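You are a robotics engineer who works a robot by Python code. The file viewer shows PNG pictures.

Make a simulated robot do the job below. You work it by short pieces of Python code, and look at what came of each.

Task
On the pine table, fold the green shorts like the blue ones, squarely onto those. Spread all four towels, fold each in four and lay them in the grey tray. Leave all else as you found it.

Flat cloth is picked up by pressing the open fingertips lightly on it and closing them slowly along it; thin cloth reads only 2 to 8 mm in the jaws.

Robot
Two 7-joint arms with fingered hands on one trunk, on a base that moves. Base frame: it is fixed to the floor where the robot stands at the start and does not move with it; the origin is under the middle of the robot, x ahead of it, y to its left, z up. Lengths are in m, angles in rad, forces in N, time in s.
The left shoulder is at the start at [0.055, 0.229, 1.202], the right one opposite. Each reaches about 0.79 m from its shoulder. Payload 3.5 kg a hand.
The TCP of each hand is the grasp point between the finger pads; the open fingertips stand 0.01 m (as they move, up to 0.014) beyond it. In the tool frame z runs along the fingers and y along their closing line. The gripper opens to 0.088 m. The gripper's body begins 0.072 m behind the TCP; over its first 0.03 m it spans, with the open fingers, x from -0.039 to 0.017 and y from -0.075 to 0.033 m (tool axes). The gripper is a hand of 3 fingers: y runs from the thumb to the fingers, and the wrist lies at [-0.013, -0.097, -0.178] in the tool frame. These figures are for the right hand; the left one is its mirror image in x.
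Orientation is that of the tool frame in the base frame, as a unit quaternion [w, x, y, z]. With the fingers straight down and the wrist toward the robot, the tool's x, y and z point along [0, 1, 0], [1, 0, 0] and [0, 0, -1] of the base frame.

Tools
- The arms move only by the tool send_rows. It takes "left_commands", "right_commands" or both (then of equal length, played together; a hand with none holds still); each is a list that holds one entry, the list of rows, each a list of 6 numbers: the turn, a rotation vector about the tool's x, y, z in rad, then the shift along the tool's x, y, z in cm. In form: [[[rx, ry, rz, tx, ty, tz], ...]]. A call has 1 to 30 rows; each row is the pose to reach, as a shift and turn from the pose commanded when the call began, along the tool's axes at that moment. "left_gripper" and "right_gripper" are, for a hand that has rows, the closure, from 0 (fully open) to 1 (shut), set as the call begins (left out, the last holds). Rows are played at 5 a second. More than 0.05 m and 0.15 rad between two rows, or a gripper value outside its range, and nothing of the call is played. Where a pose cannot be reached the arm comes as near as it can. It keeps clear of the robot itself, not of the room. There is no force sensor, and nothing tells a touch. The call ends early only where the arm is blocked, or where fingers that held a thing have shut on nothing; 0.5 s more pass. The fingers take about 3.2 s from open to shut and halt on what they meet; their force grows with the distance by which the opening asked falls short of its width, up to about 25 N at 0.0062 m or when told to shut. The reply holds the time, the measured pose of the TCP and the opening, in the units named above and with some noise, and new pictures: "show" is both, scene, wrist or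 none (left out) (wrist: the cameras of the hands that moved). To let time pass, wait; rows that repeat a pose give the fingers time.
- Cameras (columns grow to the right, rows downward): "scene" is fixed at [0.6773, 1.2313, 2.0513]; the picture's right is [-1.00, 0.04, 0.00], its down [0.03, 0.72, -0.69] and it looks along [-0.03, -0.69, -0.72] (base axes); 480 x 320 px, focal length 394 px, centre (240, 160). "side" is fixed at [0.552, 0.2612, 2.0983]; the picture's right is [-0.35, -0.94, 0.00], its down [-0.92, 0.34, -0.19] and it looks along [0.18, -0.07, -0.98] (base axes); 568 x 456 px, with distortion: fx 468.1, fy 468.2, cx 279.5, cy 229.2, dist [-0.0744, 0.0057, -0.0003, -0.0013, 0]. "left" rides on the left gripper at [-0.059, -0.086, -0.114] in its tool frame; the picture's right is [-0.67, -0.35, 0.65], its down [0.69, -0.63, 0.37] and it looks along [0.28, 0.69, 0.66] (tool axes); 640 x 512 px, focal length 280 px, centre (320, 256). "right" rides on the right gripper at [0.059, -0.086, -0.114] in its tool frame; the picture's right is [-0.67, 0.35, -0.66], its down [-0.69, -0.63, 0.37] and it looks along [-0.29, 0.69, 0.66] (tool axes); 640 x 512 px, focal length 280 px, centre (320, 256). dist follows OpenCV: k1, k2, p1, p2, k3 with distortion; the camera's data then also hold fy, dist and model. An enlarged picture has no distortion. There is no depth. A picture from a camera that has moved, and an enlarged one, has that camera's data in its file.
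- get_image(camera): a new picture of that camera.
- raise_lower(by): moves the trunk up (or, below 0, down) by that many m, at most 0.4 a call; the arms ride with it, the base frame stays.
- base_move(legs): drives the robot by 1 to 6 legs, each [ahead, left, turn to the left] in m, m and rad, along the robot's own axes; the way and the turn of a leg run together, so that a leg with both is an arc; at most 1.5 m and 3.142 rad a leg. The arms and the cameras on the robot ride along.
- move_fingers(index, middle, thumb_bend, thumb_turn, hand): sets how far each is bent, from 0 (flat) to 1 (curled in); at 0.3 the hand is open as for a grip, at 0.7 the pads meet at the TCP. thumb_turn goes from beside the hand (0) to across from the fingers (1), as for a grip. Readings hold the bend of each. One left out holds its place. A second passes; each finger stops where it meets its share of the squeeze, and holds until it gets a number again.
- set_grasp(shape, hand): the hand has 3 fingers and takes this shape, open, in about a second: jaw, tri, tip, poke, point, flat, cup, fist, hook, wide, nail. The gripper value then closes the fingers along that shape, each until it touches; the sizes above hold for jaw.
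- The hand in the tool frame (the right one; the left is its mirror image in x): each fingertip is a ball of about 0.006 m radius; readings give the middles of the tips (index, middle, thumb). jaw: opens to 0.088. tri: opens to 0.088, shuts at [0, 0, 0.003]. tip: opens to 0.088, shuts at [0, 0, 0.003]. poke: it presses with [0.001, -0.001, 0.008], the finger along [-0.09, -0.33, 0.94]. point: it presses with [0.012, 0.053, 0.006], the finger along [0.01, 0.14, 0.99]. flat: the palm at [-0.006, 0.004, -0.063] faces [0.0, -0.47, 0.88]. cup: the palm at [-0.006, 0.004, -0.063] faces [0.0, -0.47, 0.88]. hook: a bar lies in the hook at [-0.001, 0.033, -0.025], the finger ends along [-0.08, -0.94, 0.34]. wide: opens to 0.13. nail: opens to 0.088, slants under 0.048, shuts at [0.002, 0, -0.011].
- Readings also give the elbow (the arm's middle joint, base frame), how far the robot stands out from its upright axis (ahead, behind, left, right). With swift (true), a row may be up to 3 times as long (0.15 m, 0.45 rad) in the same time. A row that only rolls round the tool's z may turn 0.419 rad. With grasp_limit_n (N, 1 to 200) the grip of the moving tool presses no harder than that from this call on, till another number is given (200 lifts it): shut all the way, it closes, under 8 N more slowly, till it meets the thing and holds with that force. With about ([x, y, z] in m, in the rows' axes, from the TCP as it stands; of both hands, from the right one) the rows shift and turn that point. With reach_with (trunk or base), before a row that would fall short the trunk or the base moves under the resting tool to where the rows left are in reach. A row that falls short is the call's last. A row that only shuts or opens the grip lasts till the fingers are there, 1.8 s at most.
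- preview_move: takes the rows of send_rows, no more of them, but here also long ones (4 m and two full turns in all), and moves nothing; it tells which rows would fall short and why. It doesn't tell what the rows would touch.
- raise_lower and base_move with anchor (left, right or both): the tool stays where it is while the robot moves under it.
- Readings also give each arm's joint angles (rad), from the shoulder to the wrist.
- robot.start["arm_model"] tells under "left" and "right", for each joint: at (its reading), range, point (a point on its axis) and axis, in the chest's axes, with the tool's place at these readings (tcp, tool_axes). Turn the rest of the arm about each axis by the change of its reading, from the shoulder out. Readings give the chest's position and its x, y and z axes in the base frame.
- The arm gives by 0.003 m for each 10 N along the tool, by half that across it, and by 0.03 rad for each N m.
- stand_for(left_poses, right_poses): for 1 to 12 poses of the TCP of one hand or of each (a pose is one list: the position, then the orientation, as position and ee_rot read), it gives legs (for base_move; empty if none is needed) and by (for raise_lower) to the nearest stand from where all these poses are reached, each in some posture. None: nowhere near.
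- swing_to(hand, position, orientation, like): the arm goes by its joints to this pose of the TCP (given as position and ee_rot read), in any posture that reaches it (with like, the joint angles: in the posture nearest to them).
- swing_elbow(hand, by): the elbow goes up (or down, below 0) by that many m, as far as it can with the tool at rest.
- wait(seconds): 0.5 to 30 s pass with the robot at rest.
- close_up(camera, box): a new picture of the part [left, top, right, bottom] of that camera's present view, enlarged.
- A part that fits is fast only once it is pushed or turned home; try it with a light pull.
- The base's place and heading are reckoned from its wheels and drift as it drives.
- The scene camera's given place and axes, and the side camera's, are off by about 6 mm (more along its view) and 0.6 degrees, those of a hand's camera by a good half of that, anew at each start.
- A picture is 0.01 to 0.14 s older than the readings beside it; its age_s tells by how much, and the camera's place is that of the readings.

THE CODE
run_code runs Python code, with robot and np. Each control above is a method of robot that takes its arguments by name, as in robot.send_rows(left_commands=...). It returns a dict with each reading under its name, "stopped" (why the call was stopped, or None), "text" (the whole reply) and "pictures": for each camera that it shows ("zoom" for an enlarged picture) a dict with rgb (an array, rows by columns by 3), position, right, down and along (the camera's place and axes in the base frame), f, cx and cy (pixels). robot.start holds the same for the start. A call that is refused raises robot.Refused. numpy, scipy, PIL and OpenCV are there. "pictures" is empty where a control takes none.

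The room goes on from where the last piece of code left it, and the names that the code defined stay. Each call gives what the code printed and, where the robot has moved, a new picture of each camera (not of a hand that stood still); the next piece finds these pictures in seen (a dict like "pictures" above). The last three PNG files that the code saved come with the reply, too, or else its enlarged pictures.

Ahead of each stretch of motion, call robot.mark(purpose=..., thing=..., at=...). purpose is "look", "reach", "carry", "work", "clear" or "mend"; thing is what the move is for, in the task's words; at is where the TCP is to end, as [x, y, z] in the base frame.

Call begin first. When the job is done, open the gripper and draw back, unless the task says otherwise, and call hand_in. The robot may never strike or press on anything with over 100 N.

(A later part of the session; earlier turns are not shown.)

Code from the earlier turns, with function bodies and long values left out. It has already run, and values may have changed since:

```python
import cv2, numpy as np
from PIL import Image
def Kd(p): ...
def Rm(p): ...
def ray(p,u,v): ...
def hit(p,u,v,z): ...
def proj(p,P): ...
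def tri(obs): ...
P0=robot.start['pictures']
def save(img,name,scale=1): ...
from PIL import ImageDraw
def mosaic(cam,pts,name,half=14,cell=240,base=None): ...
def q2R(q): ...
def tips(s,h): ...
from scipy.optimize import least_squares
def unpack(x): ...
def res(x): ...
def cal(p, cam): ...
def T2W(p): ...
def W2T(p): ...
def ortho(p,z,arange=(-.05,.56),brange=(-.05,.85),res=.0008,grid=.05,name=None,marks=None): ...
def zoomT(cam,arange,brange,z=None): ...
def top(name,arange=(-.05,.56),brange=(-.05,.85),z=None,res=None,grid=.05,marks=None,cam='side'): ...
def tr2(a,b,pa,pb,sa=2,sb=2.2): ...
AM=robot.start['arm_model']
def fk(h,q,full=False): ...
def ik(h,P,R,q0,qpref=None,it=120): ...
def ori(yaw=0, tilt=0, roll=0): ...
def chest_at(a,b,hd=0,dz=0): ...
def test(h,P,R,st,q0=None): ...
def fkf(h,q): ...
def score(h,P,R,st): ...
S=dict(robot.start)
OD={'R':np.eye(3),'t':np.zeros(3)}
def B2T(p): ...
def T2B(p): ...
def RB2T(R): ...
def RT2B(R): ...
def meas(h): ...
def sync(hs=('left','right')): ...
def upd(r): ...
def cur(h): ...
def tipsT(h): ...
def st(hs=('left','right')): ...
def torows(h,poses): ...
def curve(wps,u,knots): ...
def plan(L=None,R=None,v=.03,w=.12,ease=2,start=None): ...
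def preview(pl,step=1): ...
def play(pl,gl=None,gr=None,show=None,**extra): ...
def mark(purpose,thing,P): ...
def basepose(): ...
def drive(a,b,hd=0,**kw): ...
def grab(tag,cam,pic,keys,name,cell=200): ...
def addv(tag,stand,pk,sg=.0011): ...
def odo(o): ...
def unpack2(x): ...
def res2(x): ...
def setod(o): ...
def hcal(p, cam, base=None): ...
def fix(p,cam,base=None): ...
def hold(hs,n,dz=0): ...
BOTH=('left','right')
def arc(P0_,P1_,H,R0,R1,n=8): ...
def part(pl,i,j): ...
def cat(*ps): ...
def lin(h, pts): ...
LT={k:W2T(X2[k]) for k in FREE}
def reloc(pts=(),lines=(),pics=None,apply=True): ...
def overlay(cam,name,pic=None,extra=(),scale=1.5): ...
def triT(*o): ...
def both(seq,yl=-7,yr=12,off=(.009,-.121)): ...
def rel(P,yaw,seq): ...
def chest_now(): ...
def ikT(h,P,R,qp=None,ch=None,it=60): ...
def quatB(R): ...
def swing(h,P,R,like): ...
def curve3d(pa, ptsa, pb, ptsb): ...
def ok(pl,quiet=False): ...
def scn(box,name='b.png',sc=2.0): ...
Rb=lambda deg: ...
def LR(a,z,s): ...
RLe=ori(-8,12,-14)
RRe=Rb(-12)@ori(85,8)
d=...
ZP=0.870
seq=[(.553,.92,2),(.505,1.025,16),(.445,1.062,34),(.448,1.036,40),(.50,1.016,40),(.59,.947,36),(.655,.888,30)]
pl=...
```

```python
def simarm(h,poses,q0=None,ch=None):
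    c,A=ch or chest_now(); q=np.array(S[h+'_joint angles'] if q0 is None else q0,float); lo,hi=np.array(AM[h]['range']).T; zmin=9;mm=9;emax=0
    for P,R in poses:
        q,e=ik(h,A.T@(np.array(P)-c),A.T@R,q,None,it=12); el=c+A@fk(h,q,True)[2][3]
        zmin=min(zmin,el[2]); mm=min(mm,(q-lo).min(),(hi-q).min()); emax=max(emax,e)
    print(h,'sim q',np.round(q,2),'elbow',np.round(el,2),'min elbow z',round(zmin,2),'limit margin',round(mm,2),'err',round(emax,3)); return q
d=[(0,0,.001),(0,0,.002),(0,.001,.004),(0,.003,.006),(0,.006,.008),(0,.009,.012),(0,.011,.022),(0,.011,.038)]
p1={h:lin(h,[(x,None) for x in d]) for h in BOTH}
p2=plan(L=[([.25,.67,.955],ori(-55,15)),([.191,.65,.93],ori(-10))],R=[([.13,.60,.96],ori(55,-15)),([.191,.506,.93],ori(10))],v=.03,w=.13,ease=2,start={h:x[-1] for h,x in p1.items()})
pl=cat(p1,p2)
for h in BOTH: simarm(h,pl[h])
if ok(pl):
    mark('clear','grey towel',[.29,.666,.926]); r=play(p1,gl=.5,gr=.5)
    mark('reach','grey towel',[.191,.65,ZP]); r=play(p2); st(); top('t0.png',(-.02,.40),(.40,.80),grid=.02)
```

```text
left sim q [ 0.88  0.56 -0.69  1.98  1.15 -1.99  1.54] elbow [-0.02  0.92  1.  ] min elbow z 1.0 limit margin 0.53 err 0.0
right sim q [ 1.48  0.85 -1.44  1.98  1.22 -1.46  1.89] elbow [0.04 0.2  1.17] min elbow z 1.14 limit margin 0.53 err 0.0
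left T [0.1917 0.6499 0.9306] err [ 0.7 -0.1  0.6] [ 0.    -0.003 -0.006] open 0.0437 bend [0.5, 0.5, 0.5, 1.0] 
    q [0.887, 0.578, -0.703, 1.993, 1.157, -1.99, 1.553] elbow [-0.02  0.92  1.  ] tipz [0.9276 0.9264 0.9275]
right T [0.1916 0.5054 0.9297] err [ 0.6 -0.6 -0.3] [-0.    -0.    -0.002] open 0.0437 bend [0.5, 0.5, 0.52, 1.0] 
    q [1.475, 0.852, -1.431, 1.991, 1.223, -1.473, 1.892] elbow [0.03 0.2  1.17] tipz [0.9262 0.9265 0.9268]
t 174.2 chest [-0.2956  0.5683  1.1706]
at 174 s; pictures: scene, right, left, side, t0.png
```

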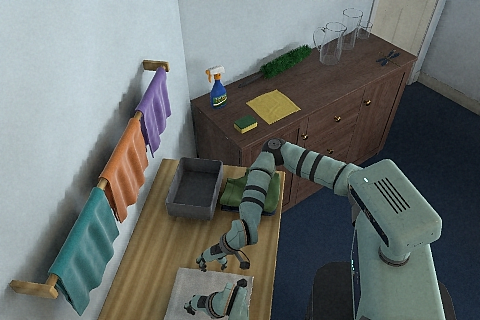

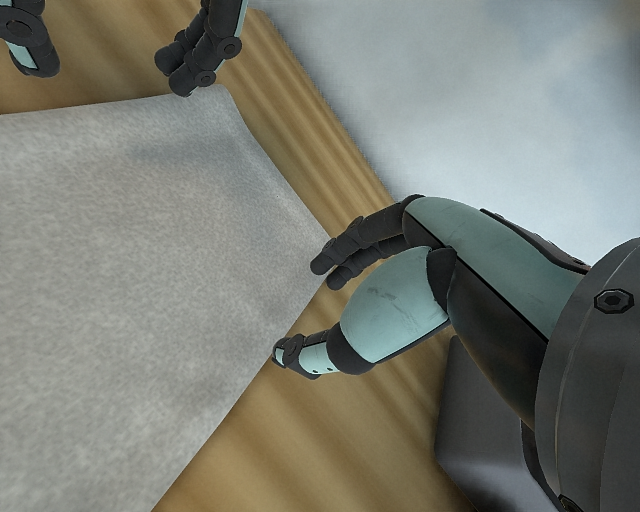

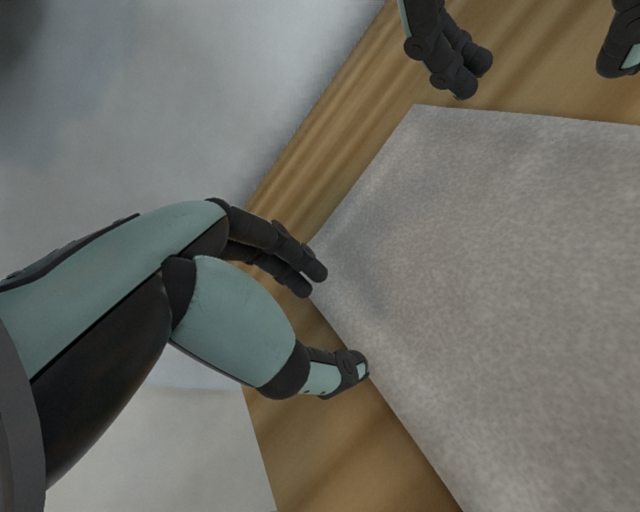

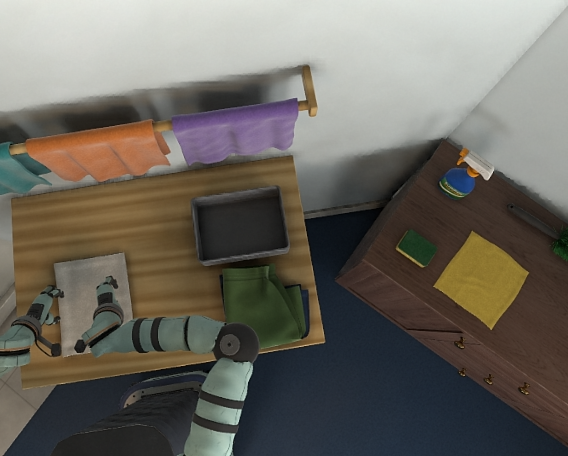

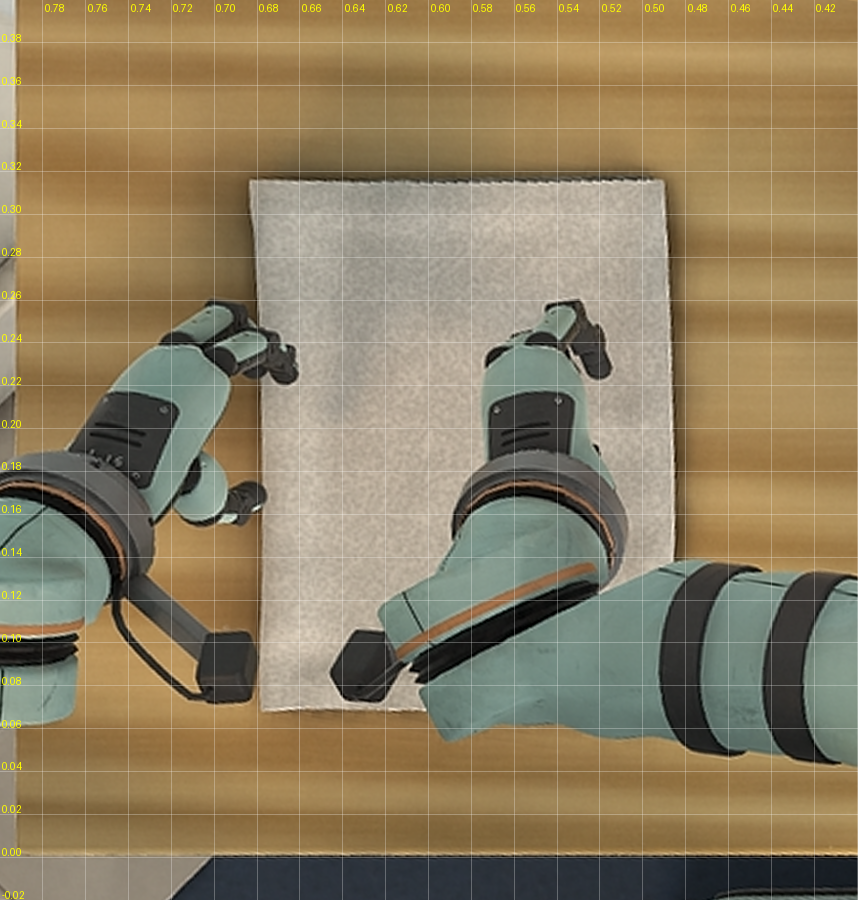

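```python
pl=plan(L=[([.1915,.655,.895],ori(-7)),([.1915,.655,ZP+.001],ori(-7))],R=[([.1915,.508,.895],ori(7)),([.1915,.508,ZP+.001],ori(7))],v=.016,ease=2)
r=play(pl); st()
r=play(hold(BOTH,7),gl=1,gr=1,grasp_limit_n=10); st(); print(S['left_fingertips'],S['right_fingertips']); top('t0.png',(-.02,.40),(.40,.80),grid=.02)
top('t1.png',(.2,.46),(.02,.33),z=.945,grid=.02)
```

```text
left T [0.1923 0.6544 0.8744] err [ 0.8 -0.6  3.4] [-0.003 -0.003 -0.001] open 0.044 bend [0.5, 0.5, 0.5, 1.0] 
    q [0.794, 0.559, -0.768, 1.922, 0.962, -1.838, 1.518] elbow [-0.04  0.92  0.98] tipz [0.8714 0.8714 0.8713]
right T [0.1911 0.5079 0.8747] err [-0.4 -0.1  3.7] [ 0.002 -0.001 -0.002] open 0.0442 bend [0.5, 0.5, 0.52, 1.0] 
    q [1.37, 0.771, -1.473, 1.915, 1.079, -1.463, 1.962] elbow [0.04 0.21 1.13] tipz [0.8714 0.8719 0.8712]
t 175.9 chest [-0.2978  0.5684  1.1709]
left T [0.1916 0.6529 0.875 ] err [ 0.1 -2.1  4. ] [-0.004 -0.002 -0.001] open 0.0014 bend [0.67, 0.69, 0.68, 1.0] 
    q [0.796, 0.557, -0.766, 1.923, 0.967, -1.84, 1.518] elbow [-0.04  0.92  0.98] tipz [0.8712 0.8718 0.8719]
right T [0.1913 0.5078 0.8748] err [-0.2 -0.2  3.8] [ 0.003  0.    -0.002] open 0.0 bend [0.71, 0.71, 0.63, 1.0] 
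    q [1.37, 0.771, -1.471, 1.911, 1.082, -1.459, 1.957] elbow [0.04 0.21 1.13] tipz [0.8725 0.8716 0.8716]
t 179.9 chest [-0.298   0.5677  1.1708]
[[-0.0039, 0.0054, 0.0038], [0.0089, 0.0072, 0.0032], [0.0006, -0.0133, 0.0031]] [[0.0085, -0.0007, 0.0023], [-0.0098, 0.0028, 0.0032], [0.0004, -0.0168, 0.0032]]
at 180 s; pictures: scene, right, left, side, t0.png, t1.png
```

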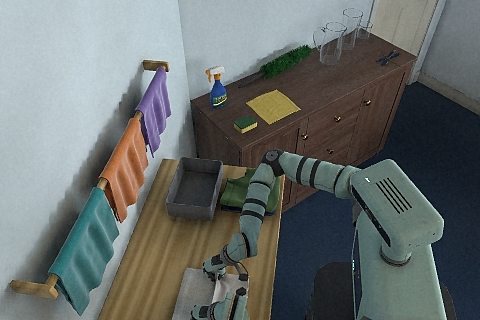

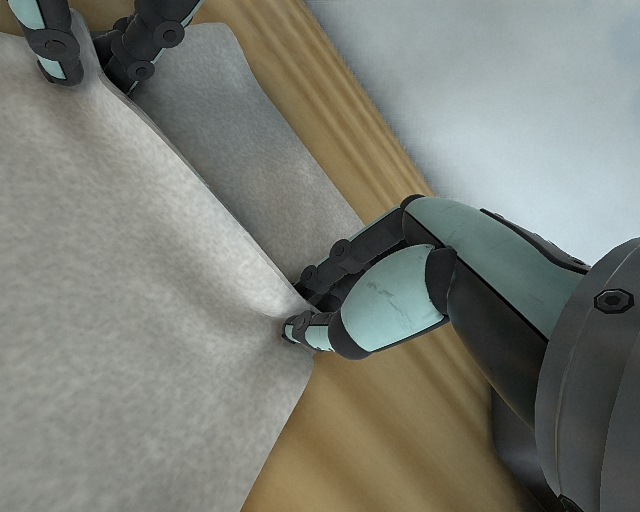

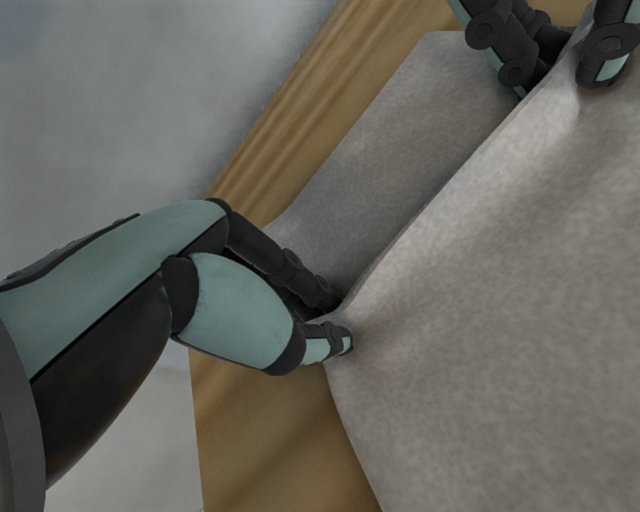

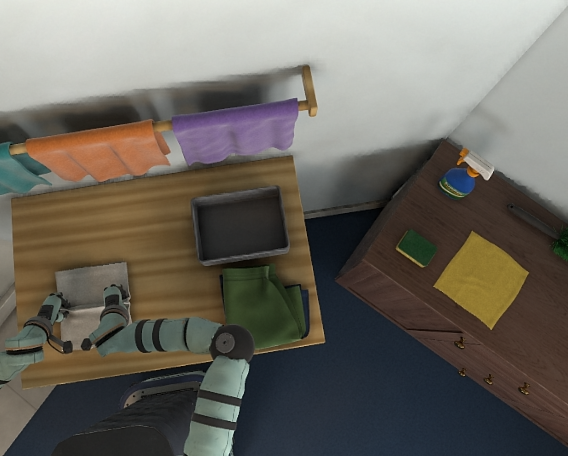

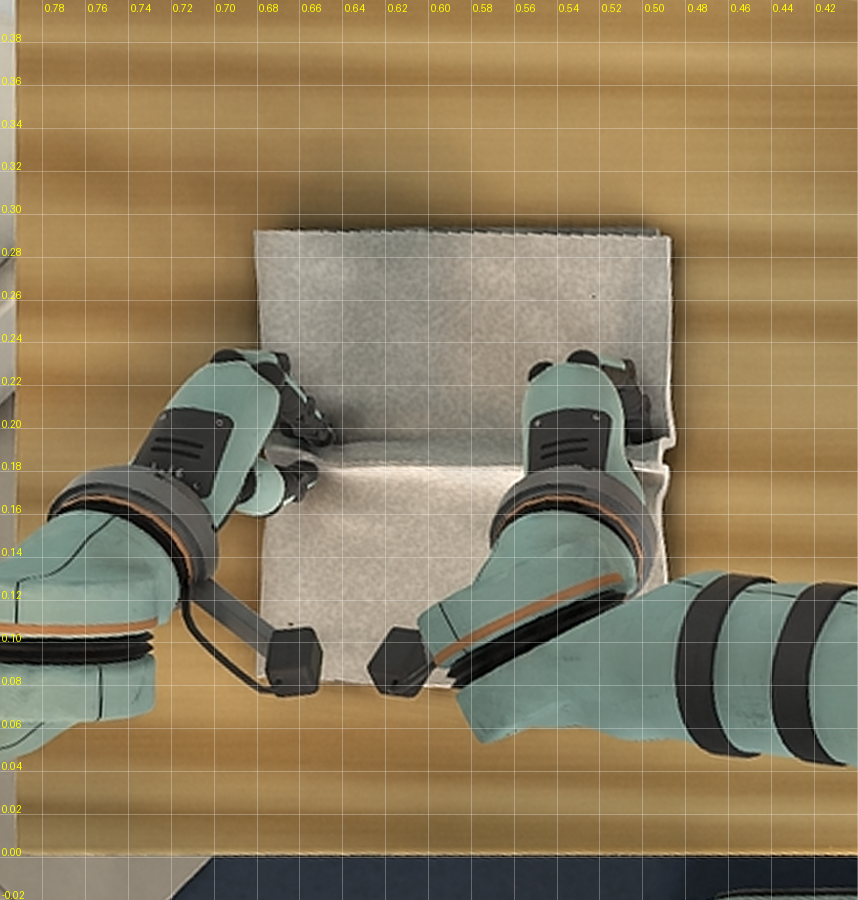

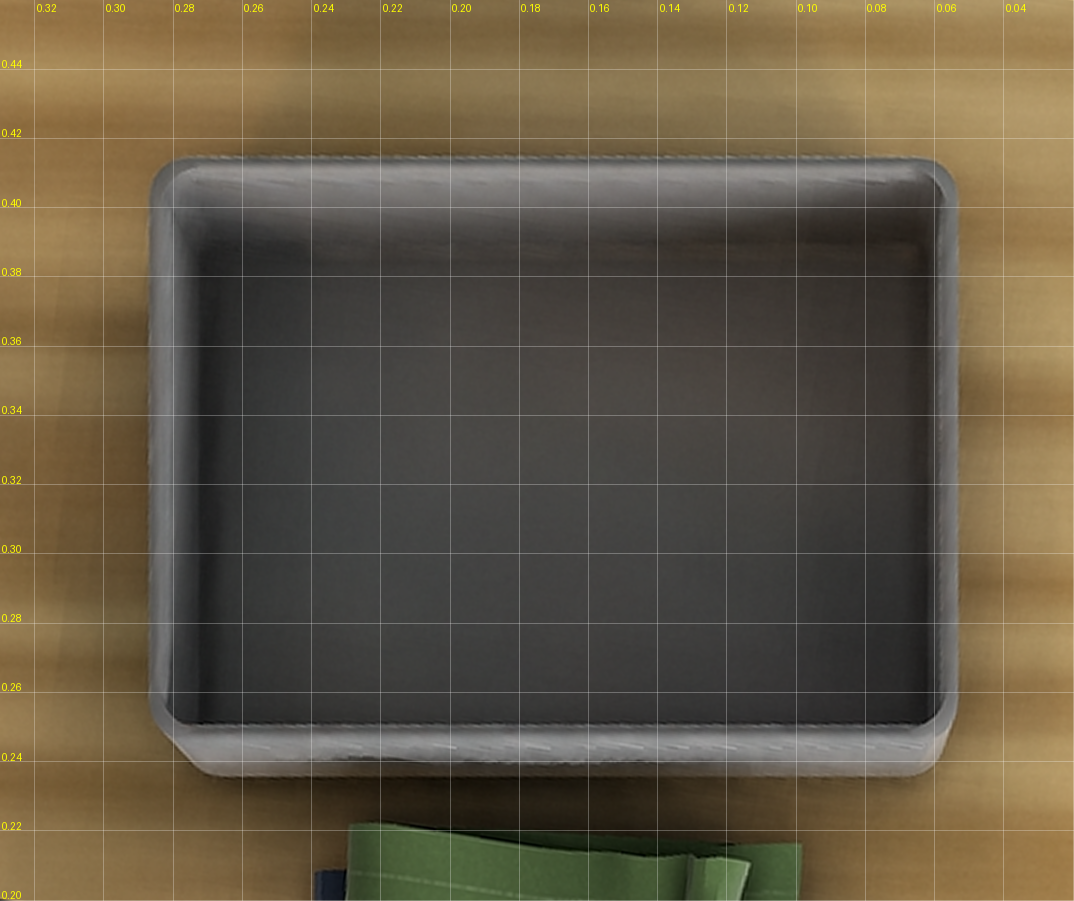

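```python
HS=[((0,-.012,.003),.006),((0,-.025,-.018),.008),((0,-.034,-.045),.012),((0,-.035,-.07),.016),((.005,.006,.003),.006),((-.009,.006,.003),.006),((.008,.03,-.02),.008),((-.013,.03,-.02),.008),((.008,.036,-.05),.009),((-.015,.036,-.05),.009),((-.005,.01,-.09),.022),((-.011,-.048,-.11),.038),((-.013,-.097,-.178),.047),((.062,-.093,-.12),.02)]
def spheres(h,P,R,op=0):
    out=[]
    for i,(c,r_) in enumerate(HS):
        c=np.array(c,float)
        if i<3: c[1]-=op*(1,.6,.25)[i]
        if 4<=i<8: c[1]+=op*(1,1,.6,.6)[i-4]
        if h=='left': c[0]*=-1
        out.append((np.array(P)+R@c,r_))
    return out
def dbox(p,lo,hi): return np.linalg.norm(np.maximum(np.maximum(np.array(lo)-p,p-np.array(hi)),0))
BOX={'nearwall':([.247,.054,.86],[.251,.286,.946]),'farwall':([.411,.054,.86],[.415,.286,.946]),'lwall':([.247,.282,.86],[.415,.286,.946]),'rwall':([.247,.054,.86],[.415,.058,.946]),
'shorts':([.015,.02,.86],[.23,.25,.925]),'wall':([.52,-1,0],[.6,2,2]),'table':([0,0,.8],[.52,.8,.864]),'rail':([.433,-.03,1.30],[.457,.85,1.325]),
'purple':([.425,.02,1.134],[.47,.255,1.33]),'orange':([.42,.29,1.134],[.47,.52,1.33]),'teal':([.42,.55,1.134],[.47,.79,1.33])}
def clear(pl,op=0,lim=.02):
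    for h,x in pl.items():
        best={}
        for j,(P,R) in enumerate(x):
            for i,(c,r_) in enumerate(spheres(h,P,R,op)):
                for k,(lo,hi) in BOX.items():
                    d_=dbox(c,lo,hi)-r_
                    if d_<best.get(k,(9,))[0]: best[k]=(round(float(d_),3),j,i)
        print(h,{k:v for k,v in best.items() if v[0]<lim})
def pair(seq,bc,half=.0735,yl=-7,yr=7): return dict(L=[([a,bc+half,z],ori(yl,t)) for a,z,t in seq],R=[([a,bc-half,z],ori(yr,t)) for a,z,t in seq])
pl=plan(**pair([(.195,.93,4),(.23,1.02,30),(.28,1.055,50)],.5815),v=.022,w=.09,ease=3)
ql=simarm('left',pl['left']);qr=simarm('right',pl['right'])
TRAYIN=[(.37,1.047,55),(.44,1.042,55),(.443,1.005,52),(.39,.99,43),(.345,.965,24),(.318,.925,5),(.305,.892,-8)]
p2=plan(**pair(TRAYIN,.17),v=.016,w=.08,ease=2,start={'left':(np.array([.29,.2435,1.055]),ori(-7,50)),'right':(np.array([.29,.0965,1.055]),ori(7,50))})
ch=chest_at(-.295,.18); simarm('left',p2['left'],ql,ch); simarm('right',p2['right'],qr,ch); clear(p2); clear(part(p2,-1,None),op=.02)
if ok(pl):
    mark('work','grey towel',[.28,.655,1.055]); r=play(pl); st(); zs=scn([130,195,290,315])
```

```text
left sim q [ 0.89  0.69 -0.8   2.03  0.13 -1.38  1.59] elbow [-0.03  0.95  1.02] min elbow z 0.98 limit margin 0.37 err 0.0
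right sim q [ 1.44  0.85 -1.45  2.02  0.33 -1.62  2.26] elbow [0.03 0.2  1.16] min elbow z 1.13 limit margin 0.38 err 0.0
left sim q [ 1.18  0.48 -0.89  1.32  1.21 -1.6   1.3 ] elbow [0.04 0.48 1.06] min elbow z 1.01 limit margin 0.53 err 0.0
right sim q [ 1.67  0.67 -1.75  1.37  1.52 -0.99  1.4 ] elbow [ 0.07 -0.13  1.2 ] min elbow z 1.14 limit margin 0.48 err 0.0
left {'nearwall': (0.015, 28, 2), 'table': (0.018, 28, 4)}
right {'nearwall': (0.015, 28, 2), 'table': (0.018, 28, 4)}
left {'nearwall': (0.01, 0, 2), 'table': (0.015, 0, 4)}
right {'nearwall': (0.01, 0, 2), 'table': (0.015, 0, 4)}
left T [0.2811 0.655  1.0549] err [ 1.1  0.  -0.1] [-0.001  0.003 -0.002] open 0.0002 bend [0.66, 0.69, 0.67, 1.0] 
    q [0.892, 0.682, -0.789, 2.047, 0.136, -1.396, 1.587] elbow [-0.03  0.95  1.02] tipz [1.0562 1.0575 1.0433]
right T [0.2802 0.5077 1.0547] err [ 0.2 -0.3 -0.3] [ 0.003  0.001 -0.001] open 0.0 bend [0.7, 0.71, 0.65, 1.0] 
    q [1.429, 0.86, -1.433, 2.039, 0.335, -1.635, 2.257] elbow [0.03 0.2  1.16] tipz [1.0543 1.0544 1.0421]
t 183.2 chest [-0.2956  0.5683  1.1713]
at 183 s; pictures: scene, right, left, side, b.png
```

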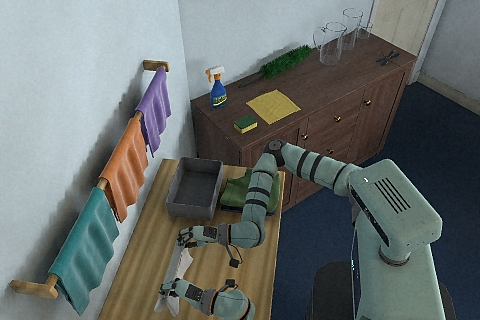

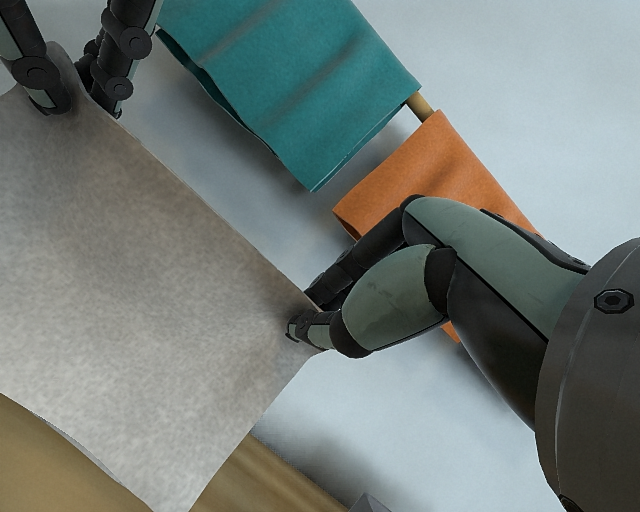

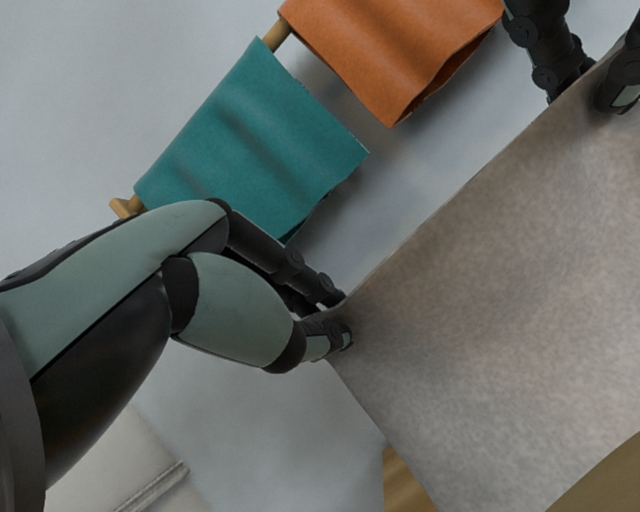

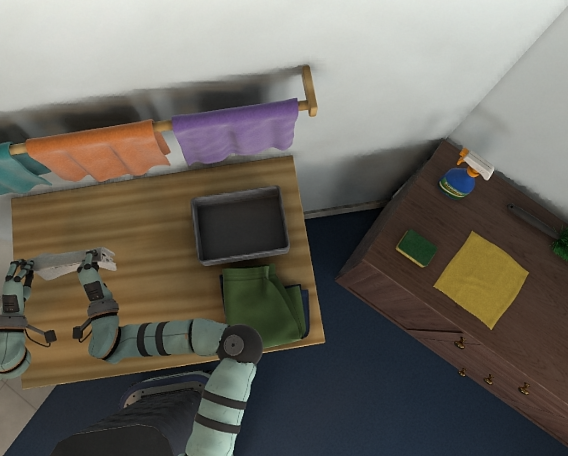

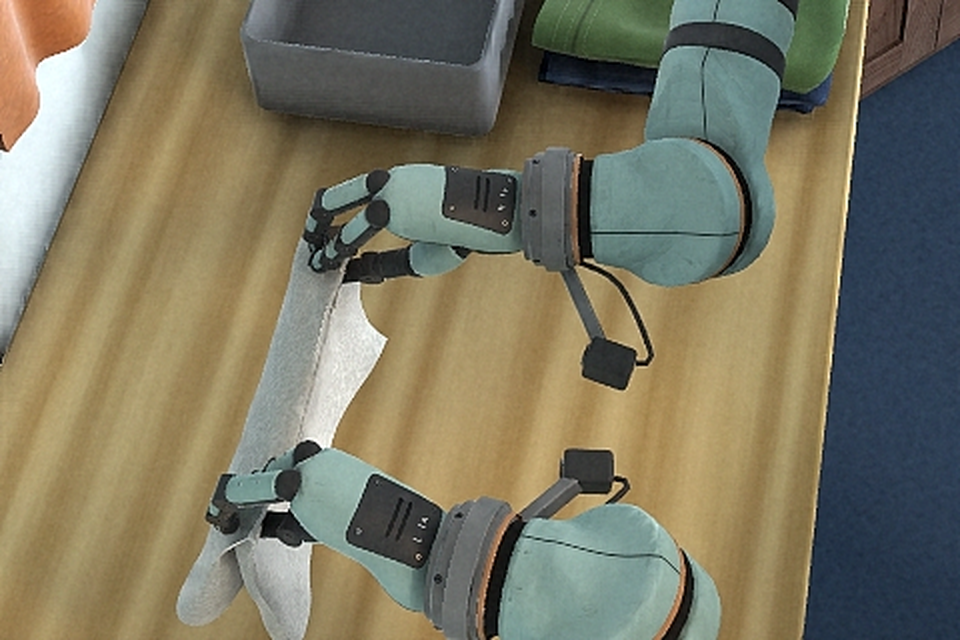

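```python
mark('carry','grey towel',[.29,.25,1.055])
r=drive(-.295,.165); st(); overlay('left','a.png',extra=[LT['PBL'],LT['PBR']],scale=1); overlay('right','c.png',extra=[LT['PBL'],LT['PBR']],scale=1)
```

```text
base [-0.2957  0.1657  0.0111]
left T [0.293  0.2554 1.0551] err [0. 0. 0.] [0. 0. 0.] open 0.0002 bend [0.66, 0.69, 0.67, 1.0] 
    q [0.892, 0.681, -0.789, 2.047, 0.138, -1.398, 1.585] elbow [-0.01  0.54  1.02] tipz [1.0564 1.0577 1.0435]
right T [0.292  0.1085 1.0551] err [0. 0. 0.] [0. 0. 0.] open 0.0 bend [0.7, 0.71, 0.65, 1.0] 
    q [1.429, 0.86, -1.431, 2.042, 0.339, -1.635, 2.253] elbow [ 0.04 -0.21  1.16] tipz [1.0547 1.0548 1.0425]
t 186.3 chest [-0.2836  0.1681  1.1713]
at 186 s; pictures: scene, right, left, side, a.png, c.png
```

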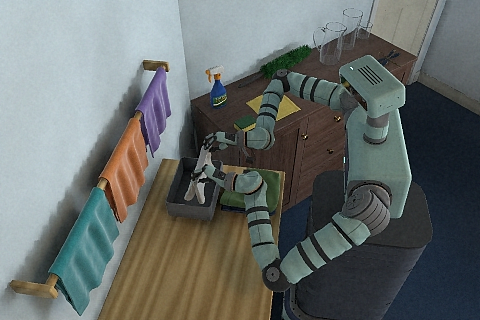

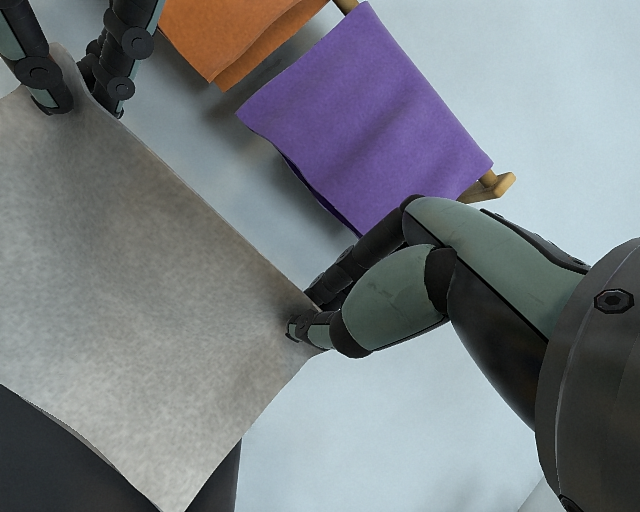

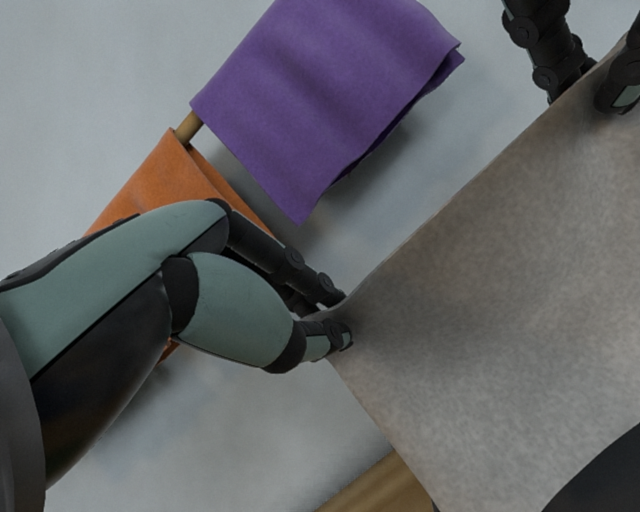

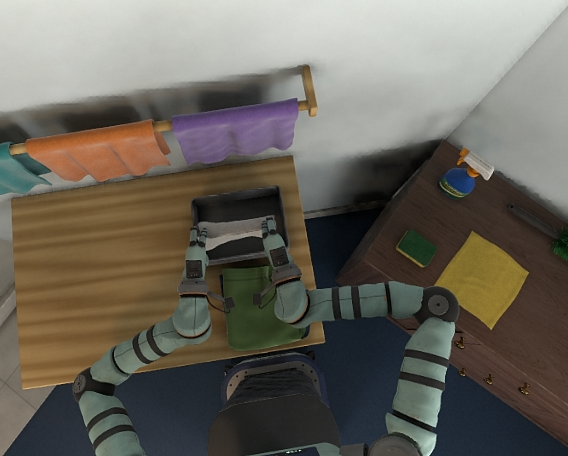

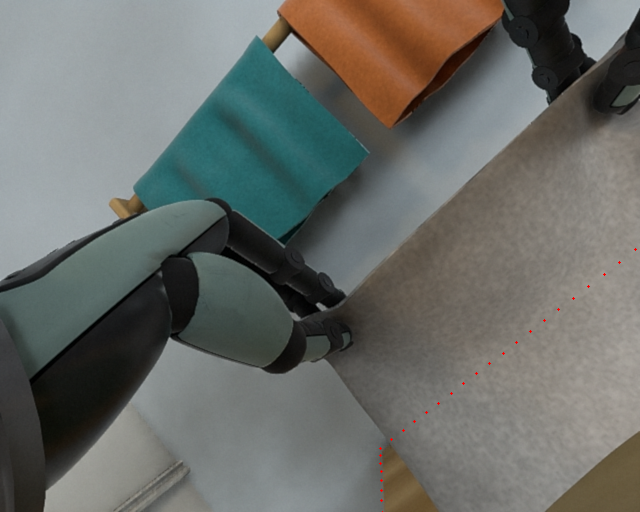

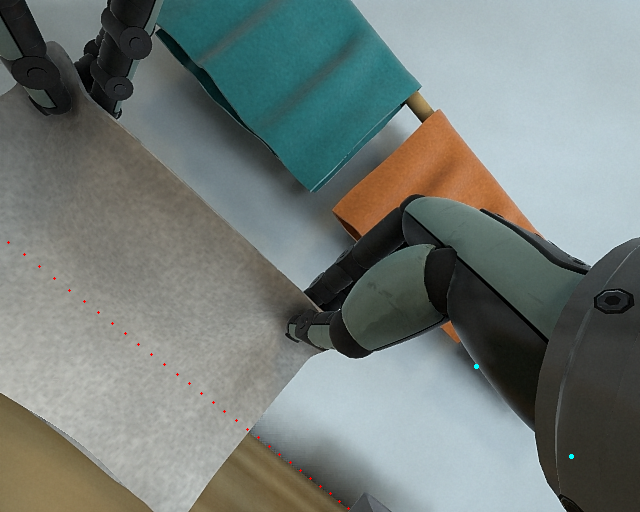

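```python
reloc(pts=[('left',299,226,'PBL'),('right',236,113,'PBL'),('left',461,43,'PBR')],lines=[('left',316,510,0,.517,.863),('left',392,452,0,.517,.863)])
def tipview(name='a.png',sc=2.0,pad=35):
    Pt=np.concatenate([tipsT(h) for h in BOTH]); uv=proj(cal(P0['side'],'side'),T2W(Pt)); l,t=np.maximum(uv.min(0)-pad,0); r_,b=np.minimum(uv.max(0)+pad,[568,456])
    z=cal(robot.close_up(camera='side',box=[int(l),int(t),int(r_),int(b)])['pictures']['zoom'],'side')
    im=Image.fromarray(z['rgb']).resize((int(568*sc),int(z['rgb'].shape[0]*sc)),Image.LANCZOS); d=ImageDraw.Draw(im)
    for P,(u,v) in zip(Pt,proj(z,T2W(Pt))*sc):
        rr=.006*z['f']/np.linalg.norm(T2W(P)-z['position'])*sc; d.ellipse([u-rr,v-rr,u+rr,v+rr],outline=(255,0,0))
    im.save(name); return z
tipview(); st()
pL=hcal(seen['left'],'left');pR=hcal(seen['right'],'right'); print(triT((pL,299,226),(pR,236,113)))
```

```text
odo [-0.0013 -0.0076 -0.0159] -> [ 0.0088 -0.0051 -0.0302] res [-1.4  0.   1.  -0.6  3.2  0.4  0.  -1.1]
left T [0.2997 0.2564 1.0551] err [0. 0. 0.] [0. 0. 0.] open 0.0002 bend [0.66, 0.69, 0.67, 1.0] 
    q [0.892, 0.681, -0.789, 2.047, 0.138, -1.398, 1.585] elbow [-0.    0.55  1.02] tipz [1.0564 1.0577 1.0435]
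right T [0.2966 0.1096 1.0551] err [0. 0. 0.] [0. 0. 0.] open 0.0 bend [0.7, 0.71, 0.65, 1.0] 
    q [1.429, 0.86, -1.431, 2.042, 0.339, -1.635, 2.253] elbow [ 0.04 -0.2   1.16] tipz [1.0547 1.0548 1.0425]
t 186.3 chest [-0.2782  0.1774  1.1713]
(array([0.4257, 0.2498, 1.1307]), [0.0001, 0.0001])
at 188 s; pictures: a.png
```

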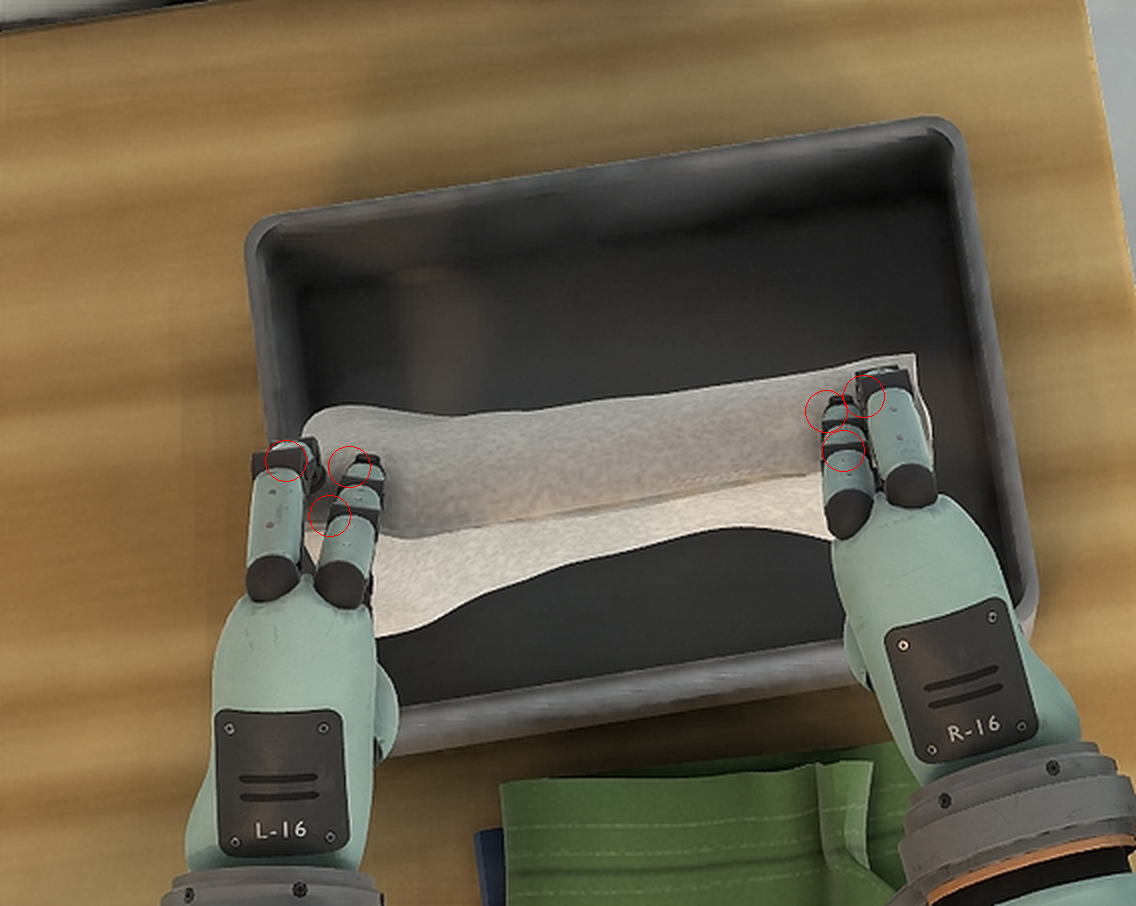

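```python
def reloc_side(z,picks,sc=2.0,prior=None,sg=(.02,.02,.008)):
    o0=np.array(OD['o'] if prior is None else prior,float)
    def f(o):
        R,t=odo(o); r=[]
        for (h,i),(u,v) in picks.items(): r+=list((proj(z,R@tips(S,h)[i]+t)[0]*sc-[u,v])/4)
        return np.r_[r,(o-o0)/sg]
    s=least_squares(f,o0,x_scale=.01); print('odo',o0,'->',s.x,np.round(s.fun,1)); setod(s.x)
z=tipview()
reloc_side(z,{('left',0):(367,473),('left',1):(301,464),('right',0):(841,413),('right',1):(878,392)},prior=[-.0013,-.0076,-.0159]); st(); print(basepose())
p2=plan(**pair(TRAYIN,.17),v=.016,w=.08,ease=2); print(len(p2['left']))
for h in BOTH: simarm(h,p2[h])
clear(p2)
if ok(p2):
    k=int(np.argmin([abs(P[0]-.39)+abs(P[2]-.99) for P,R in p2['left']]))+1
    mark('carry','grey towel',[.305,.2435,.892]); r=play(part(p2,0,k)); st(); zs=scn([140,130,270,235],sc=2.2); top('t1.png',(.2,.53),(.0,.36),z=.945,grid=.02)
```

```text
odo [-0.0013 -0.0076 -0.0159] -> [ 0.0028 -0.0115 -0.017 ] [-0.4 -0.4  0.1  0.6  0.1 -0.8  0.2  0.7  0.2 -0.2 -0.1]
left T [0.2976 0.2521 1.0551] err [0. 0. 0.] [0. 0. 0.] open 0.0002 bend [0.66, 0.69, 0.67, 1.0] 
    q [0.892, 0.681, -0.789, 2.047, 0.138, -1.398, 1.585] elbow [-0.01  0.54  1.02] tipz [1.0564 1.0577 1.0435]
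right T [0.2964 0.1052 1.0551] err [0. 0. 0.] [0. 0. 0.] open 0.0 bend [0.7, 0.71, 0.65, 1.0] 
    q [1.429, 0.86, -1.431, 2.042, 0.339, -1.635, 2.253] elbow [ 0.05 -0.21  1.16] tipz [1.0547 1.0548 1.0425]
t 186.3 chest [-0.2792  0.1654  1.1713]
(np.float64(-0.29124919675743094), np.float64(0.16305553816959678), np.float64(0.009987543094164423))
28
left sim q [ 1.16  0.53 -0.91  1.38  1.22 -1.6   1.3 ] elbow [0.04 0.48 1.06] min elbow z 1.02 limit margin 0.5 err 0.0
right sim q [ 1.63  0.66 -1.69  1.39  1.48 -1.06  1.46] elbow [ 0.08 -0.14  1.19] min elbow z 1.14 limit margin 0.51 err 0.0
left {'nearwall': (0.015, 27, 2), 'table': (0.018, 27, 4)}
right {'nearwall': (0.015, 27, 2), 'table': (0.018, 27, 4)}
left T [0.3882 0.2416 0.9895] err [ 0.2 -1.9  0.3] [ 0.001 -0.004  0.002] open 0.0 bend [0.67, 0.7, 0.67, 1.0] 
    q [1.045, 0.599, -0.913, 1.574, 0.124, -1.094, 1.587] elbow [0.02 0.5  1.04] tipz [0.99   0.991  0.9789]
right T [0.3875 0.0946 0.9888] err [-0.5 -1.9 -0.4] [-0.003  0.004  0.001] open 0.0 bend [0.7, 0.71, 0.66, 1.0] 
    q [1.485, 0.747, -1.564, 1.59, 0.272, -1.185, 2.19] elbow [ 0.06 -0.18  1.16] tipz [0.9875 0.9882 0.9767]
t 191.6 chest [-0.2786  0.163   1.1712]
at 192 s; pictures: scene, right, left, side, a.png, b.png, t1.png
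```

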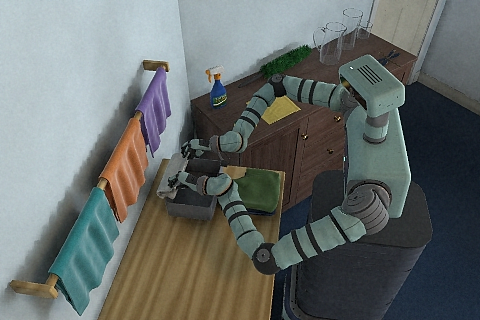

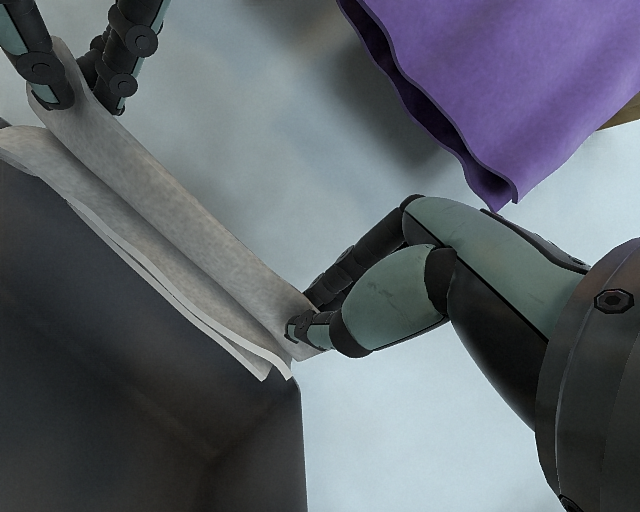

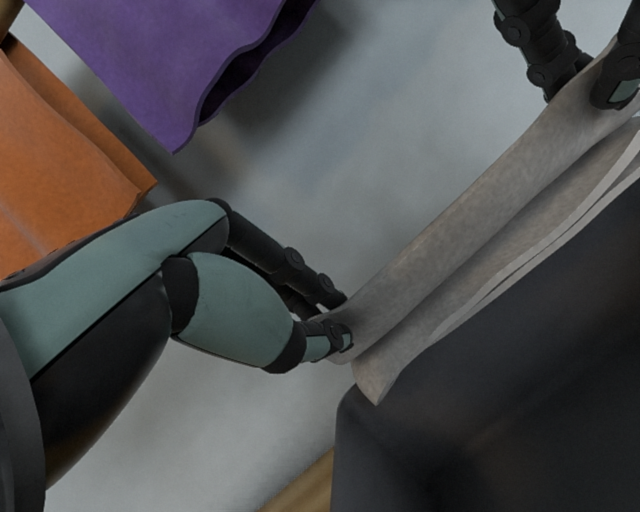

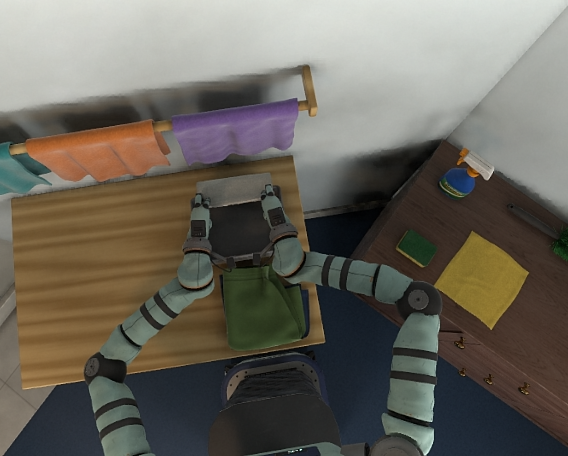

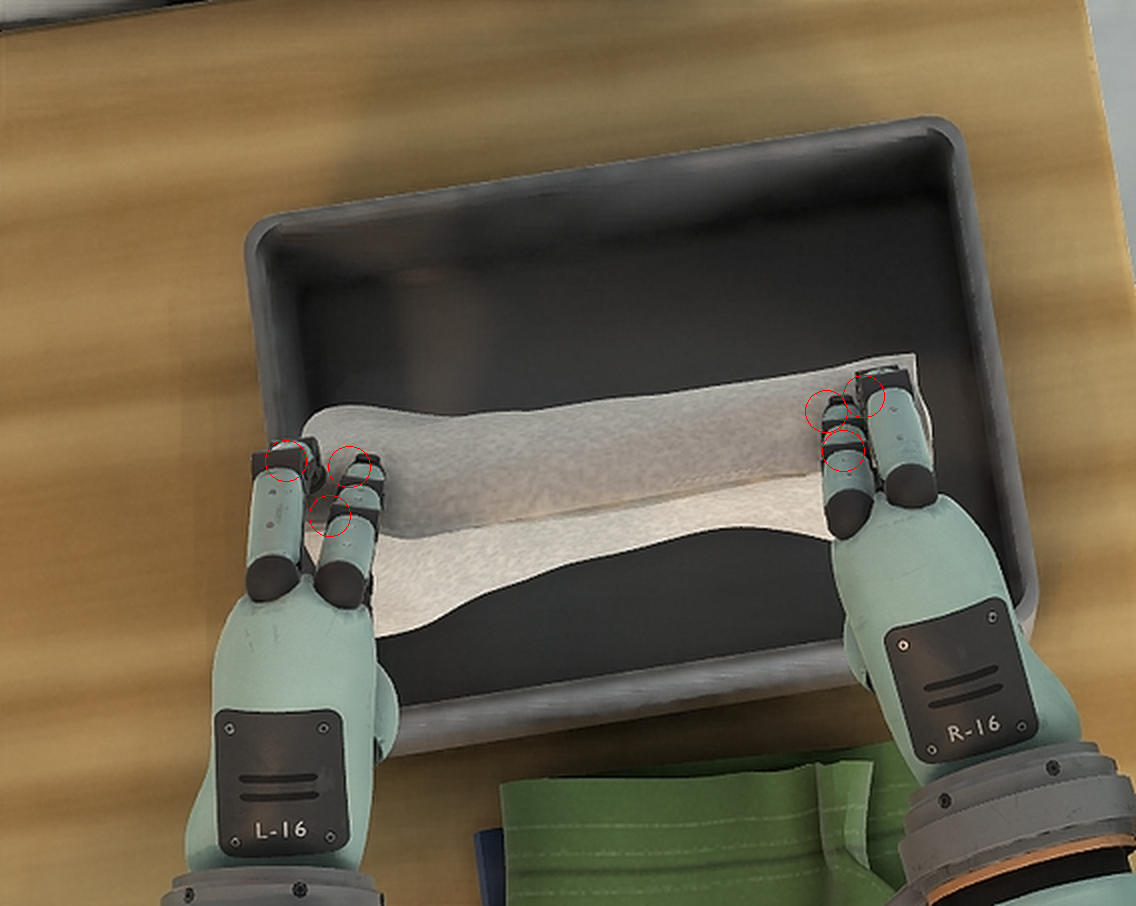

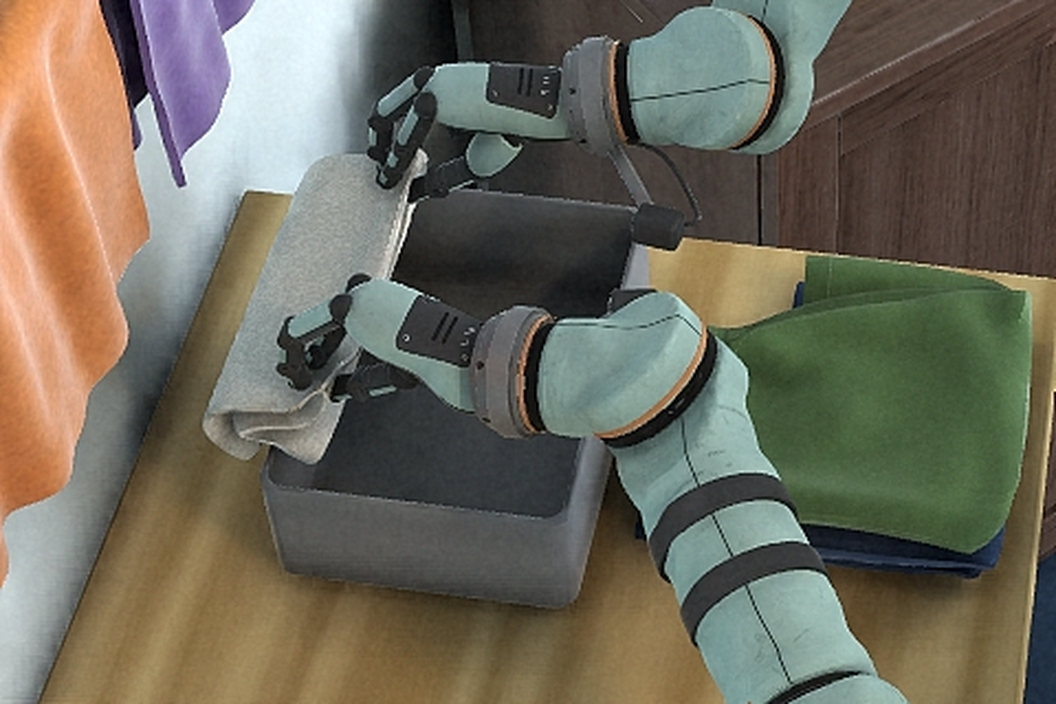

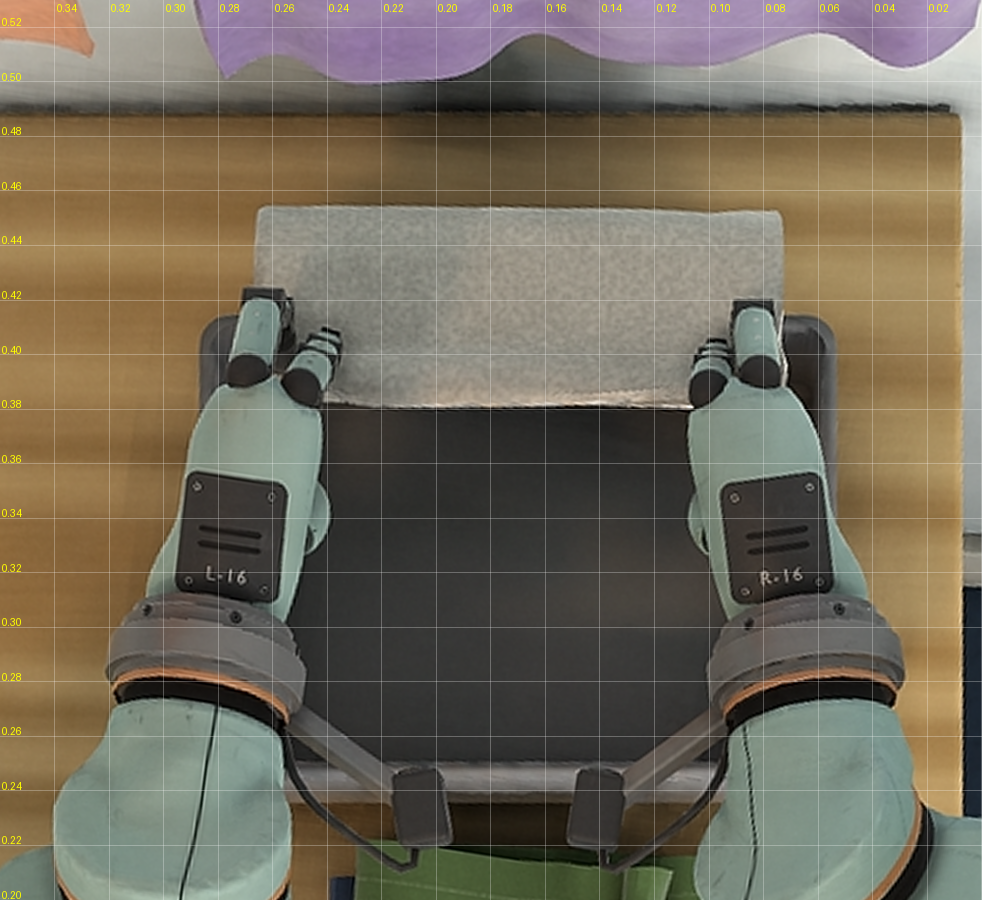

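```python
p1=plan(**pair([(.40,1.045,55),(.425,1.066,62),(.458,1.06,62),(.46,1.012,56),(.43,.997,50)],.171),v=.016,w=.08,ease=2); clear(p1)
for h in BOTH: simarm(h,p1[h])
if ok(p1):
    mark('mend','grey towel',[.43,.2445,.997]); r=play(p1); st(); zs=scn([140,130,270,235],sc=2.2)
```

```text
left {'purple': (0.007, 7, 8)}
right {'purple': (0.006, 7, 9)}
left sim q [ 1.08  0.54 -0.93  1.35 -0.15 -0.89  1.7 ] elbow [0.03 0.49 1.04] min elbow z 1.04 limit margin 0.88 err 0.0
right sim q [ 1.47  0.65 -1.58  1.35  0.05 -1.09  2.3 ] elbow [ 0.07 -0.15  1.14] min elbow z 1.14 limit margin 0.59 err 0.0
left T [0.4307 0.2424 0.9976] err [ 0.7 -2.1  0.6] [0.005 0.    0.004] open 0.0 bend [0.67, 0.69, 0.67, 1.0] 
    q [1.089, 0.539, -0.93, 1.367, -0.141, -0.908, 1.693] elbow [0.03 0.49 1.04] tipz [0.9988 1.     0.9861]
right T [0.4304 0.0951 0.9967] err [ 0.4 -2.4 -0.3] [ 0.002  0.003 -0.003] open 0.0 bend [0.7, 0.71, 0.66, 1.0] 
    q [1.478, 0.661, -1.587, 1.377, 0.058, -1.103, 2.306] elbow [ 0.07 -0.15  1.15] tipz [0.9958 0.9966 0.9834]
t 196.7 chest [-0.2782  0.1629  1.1711]
at 197 s; pictures: scene, right, left, side, b.png
```

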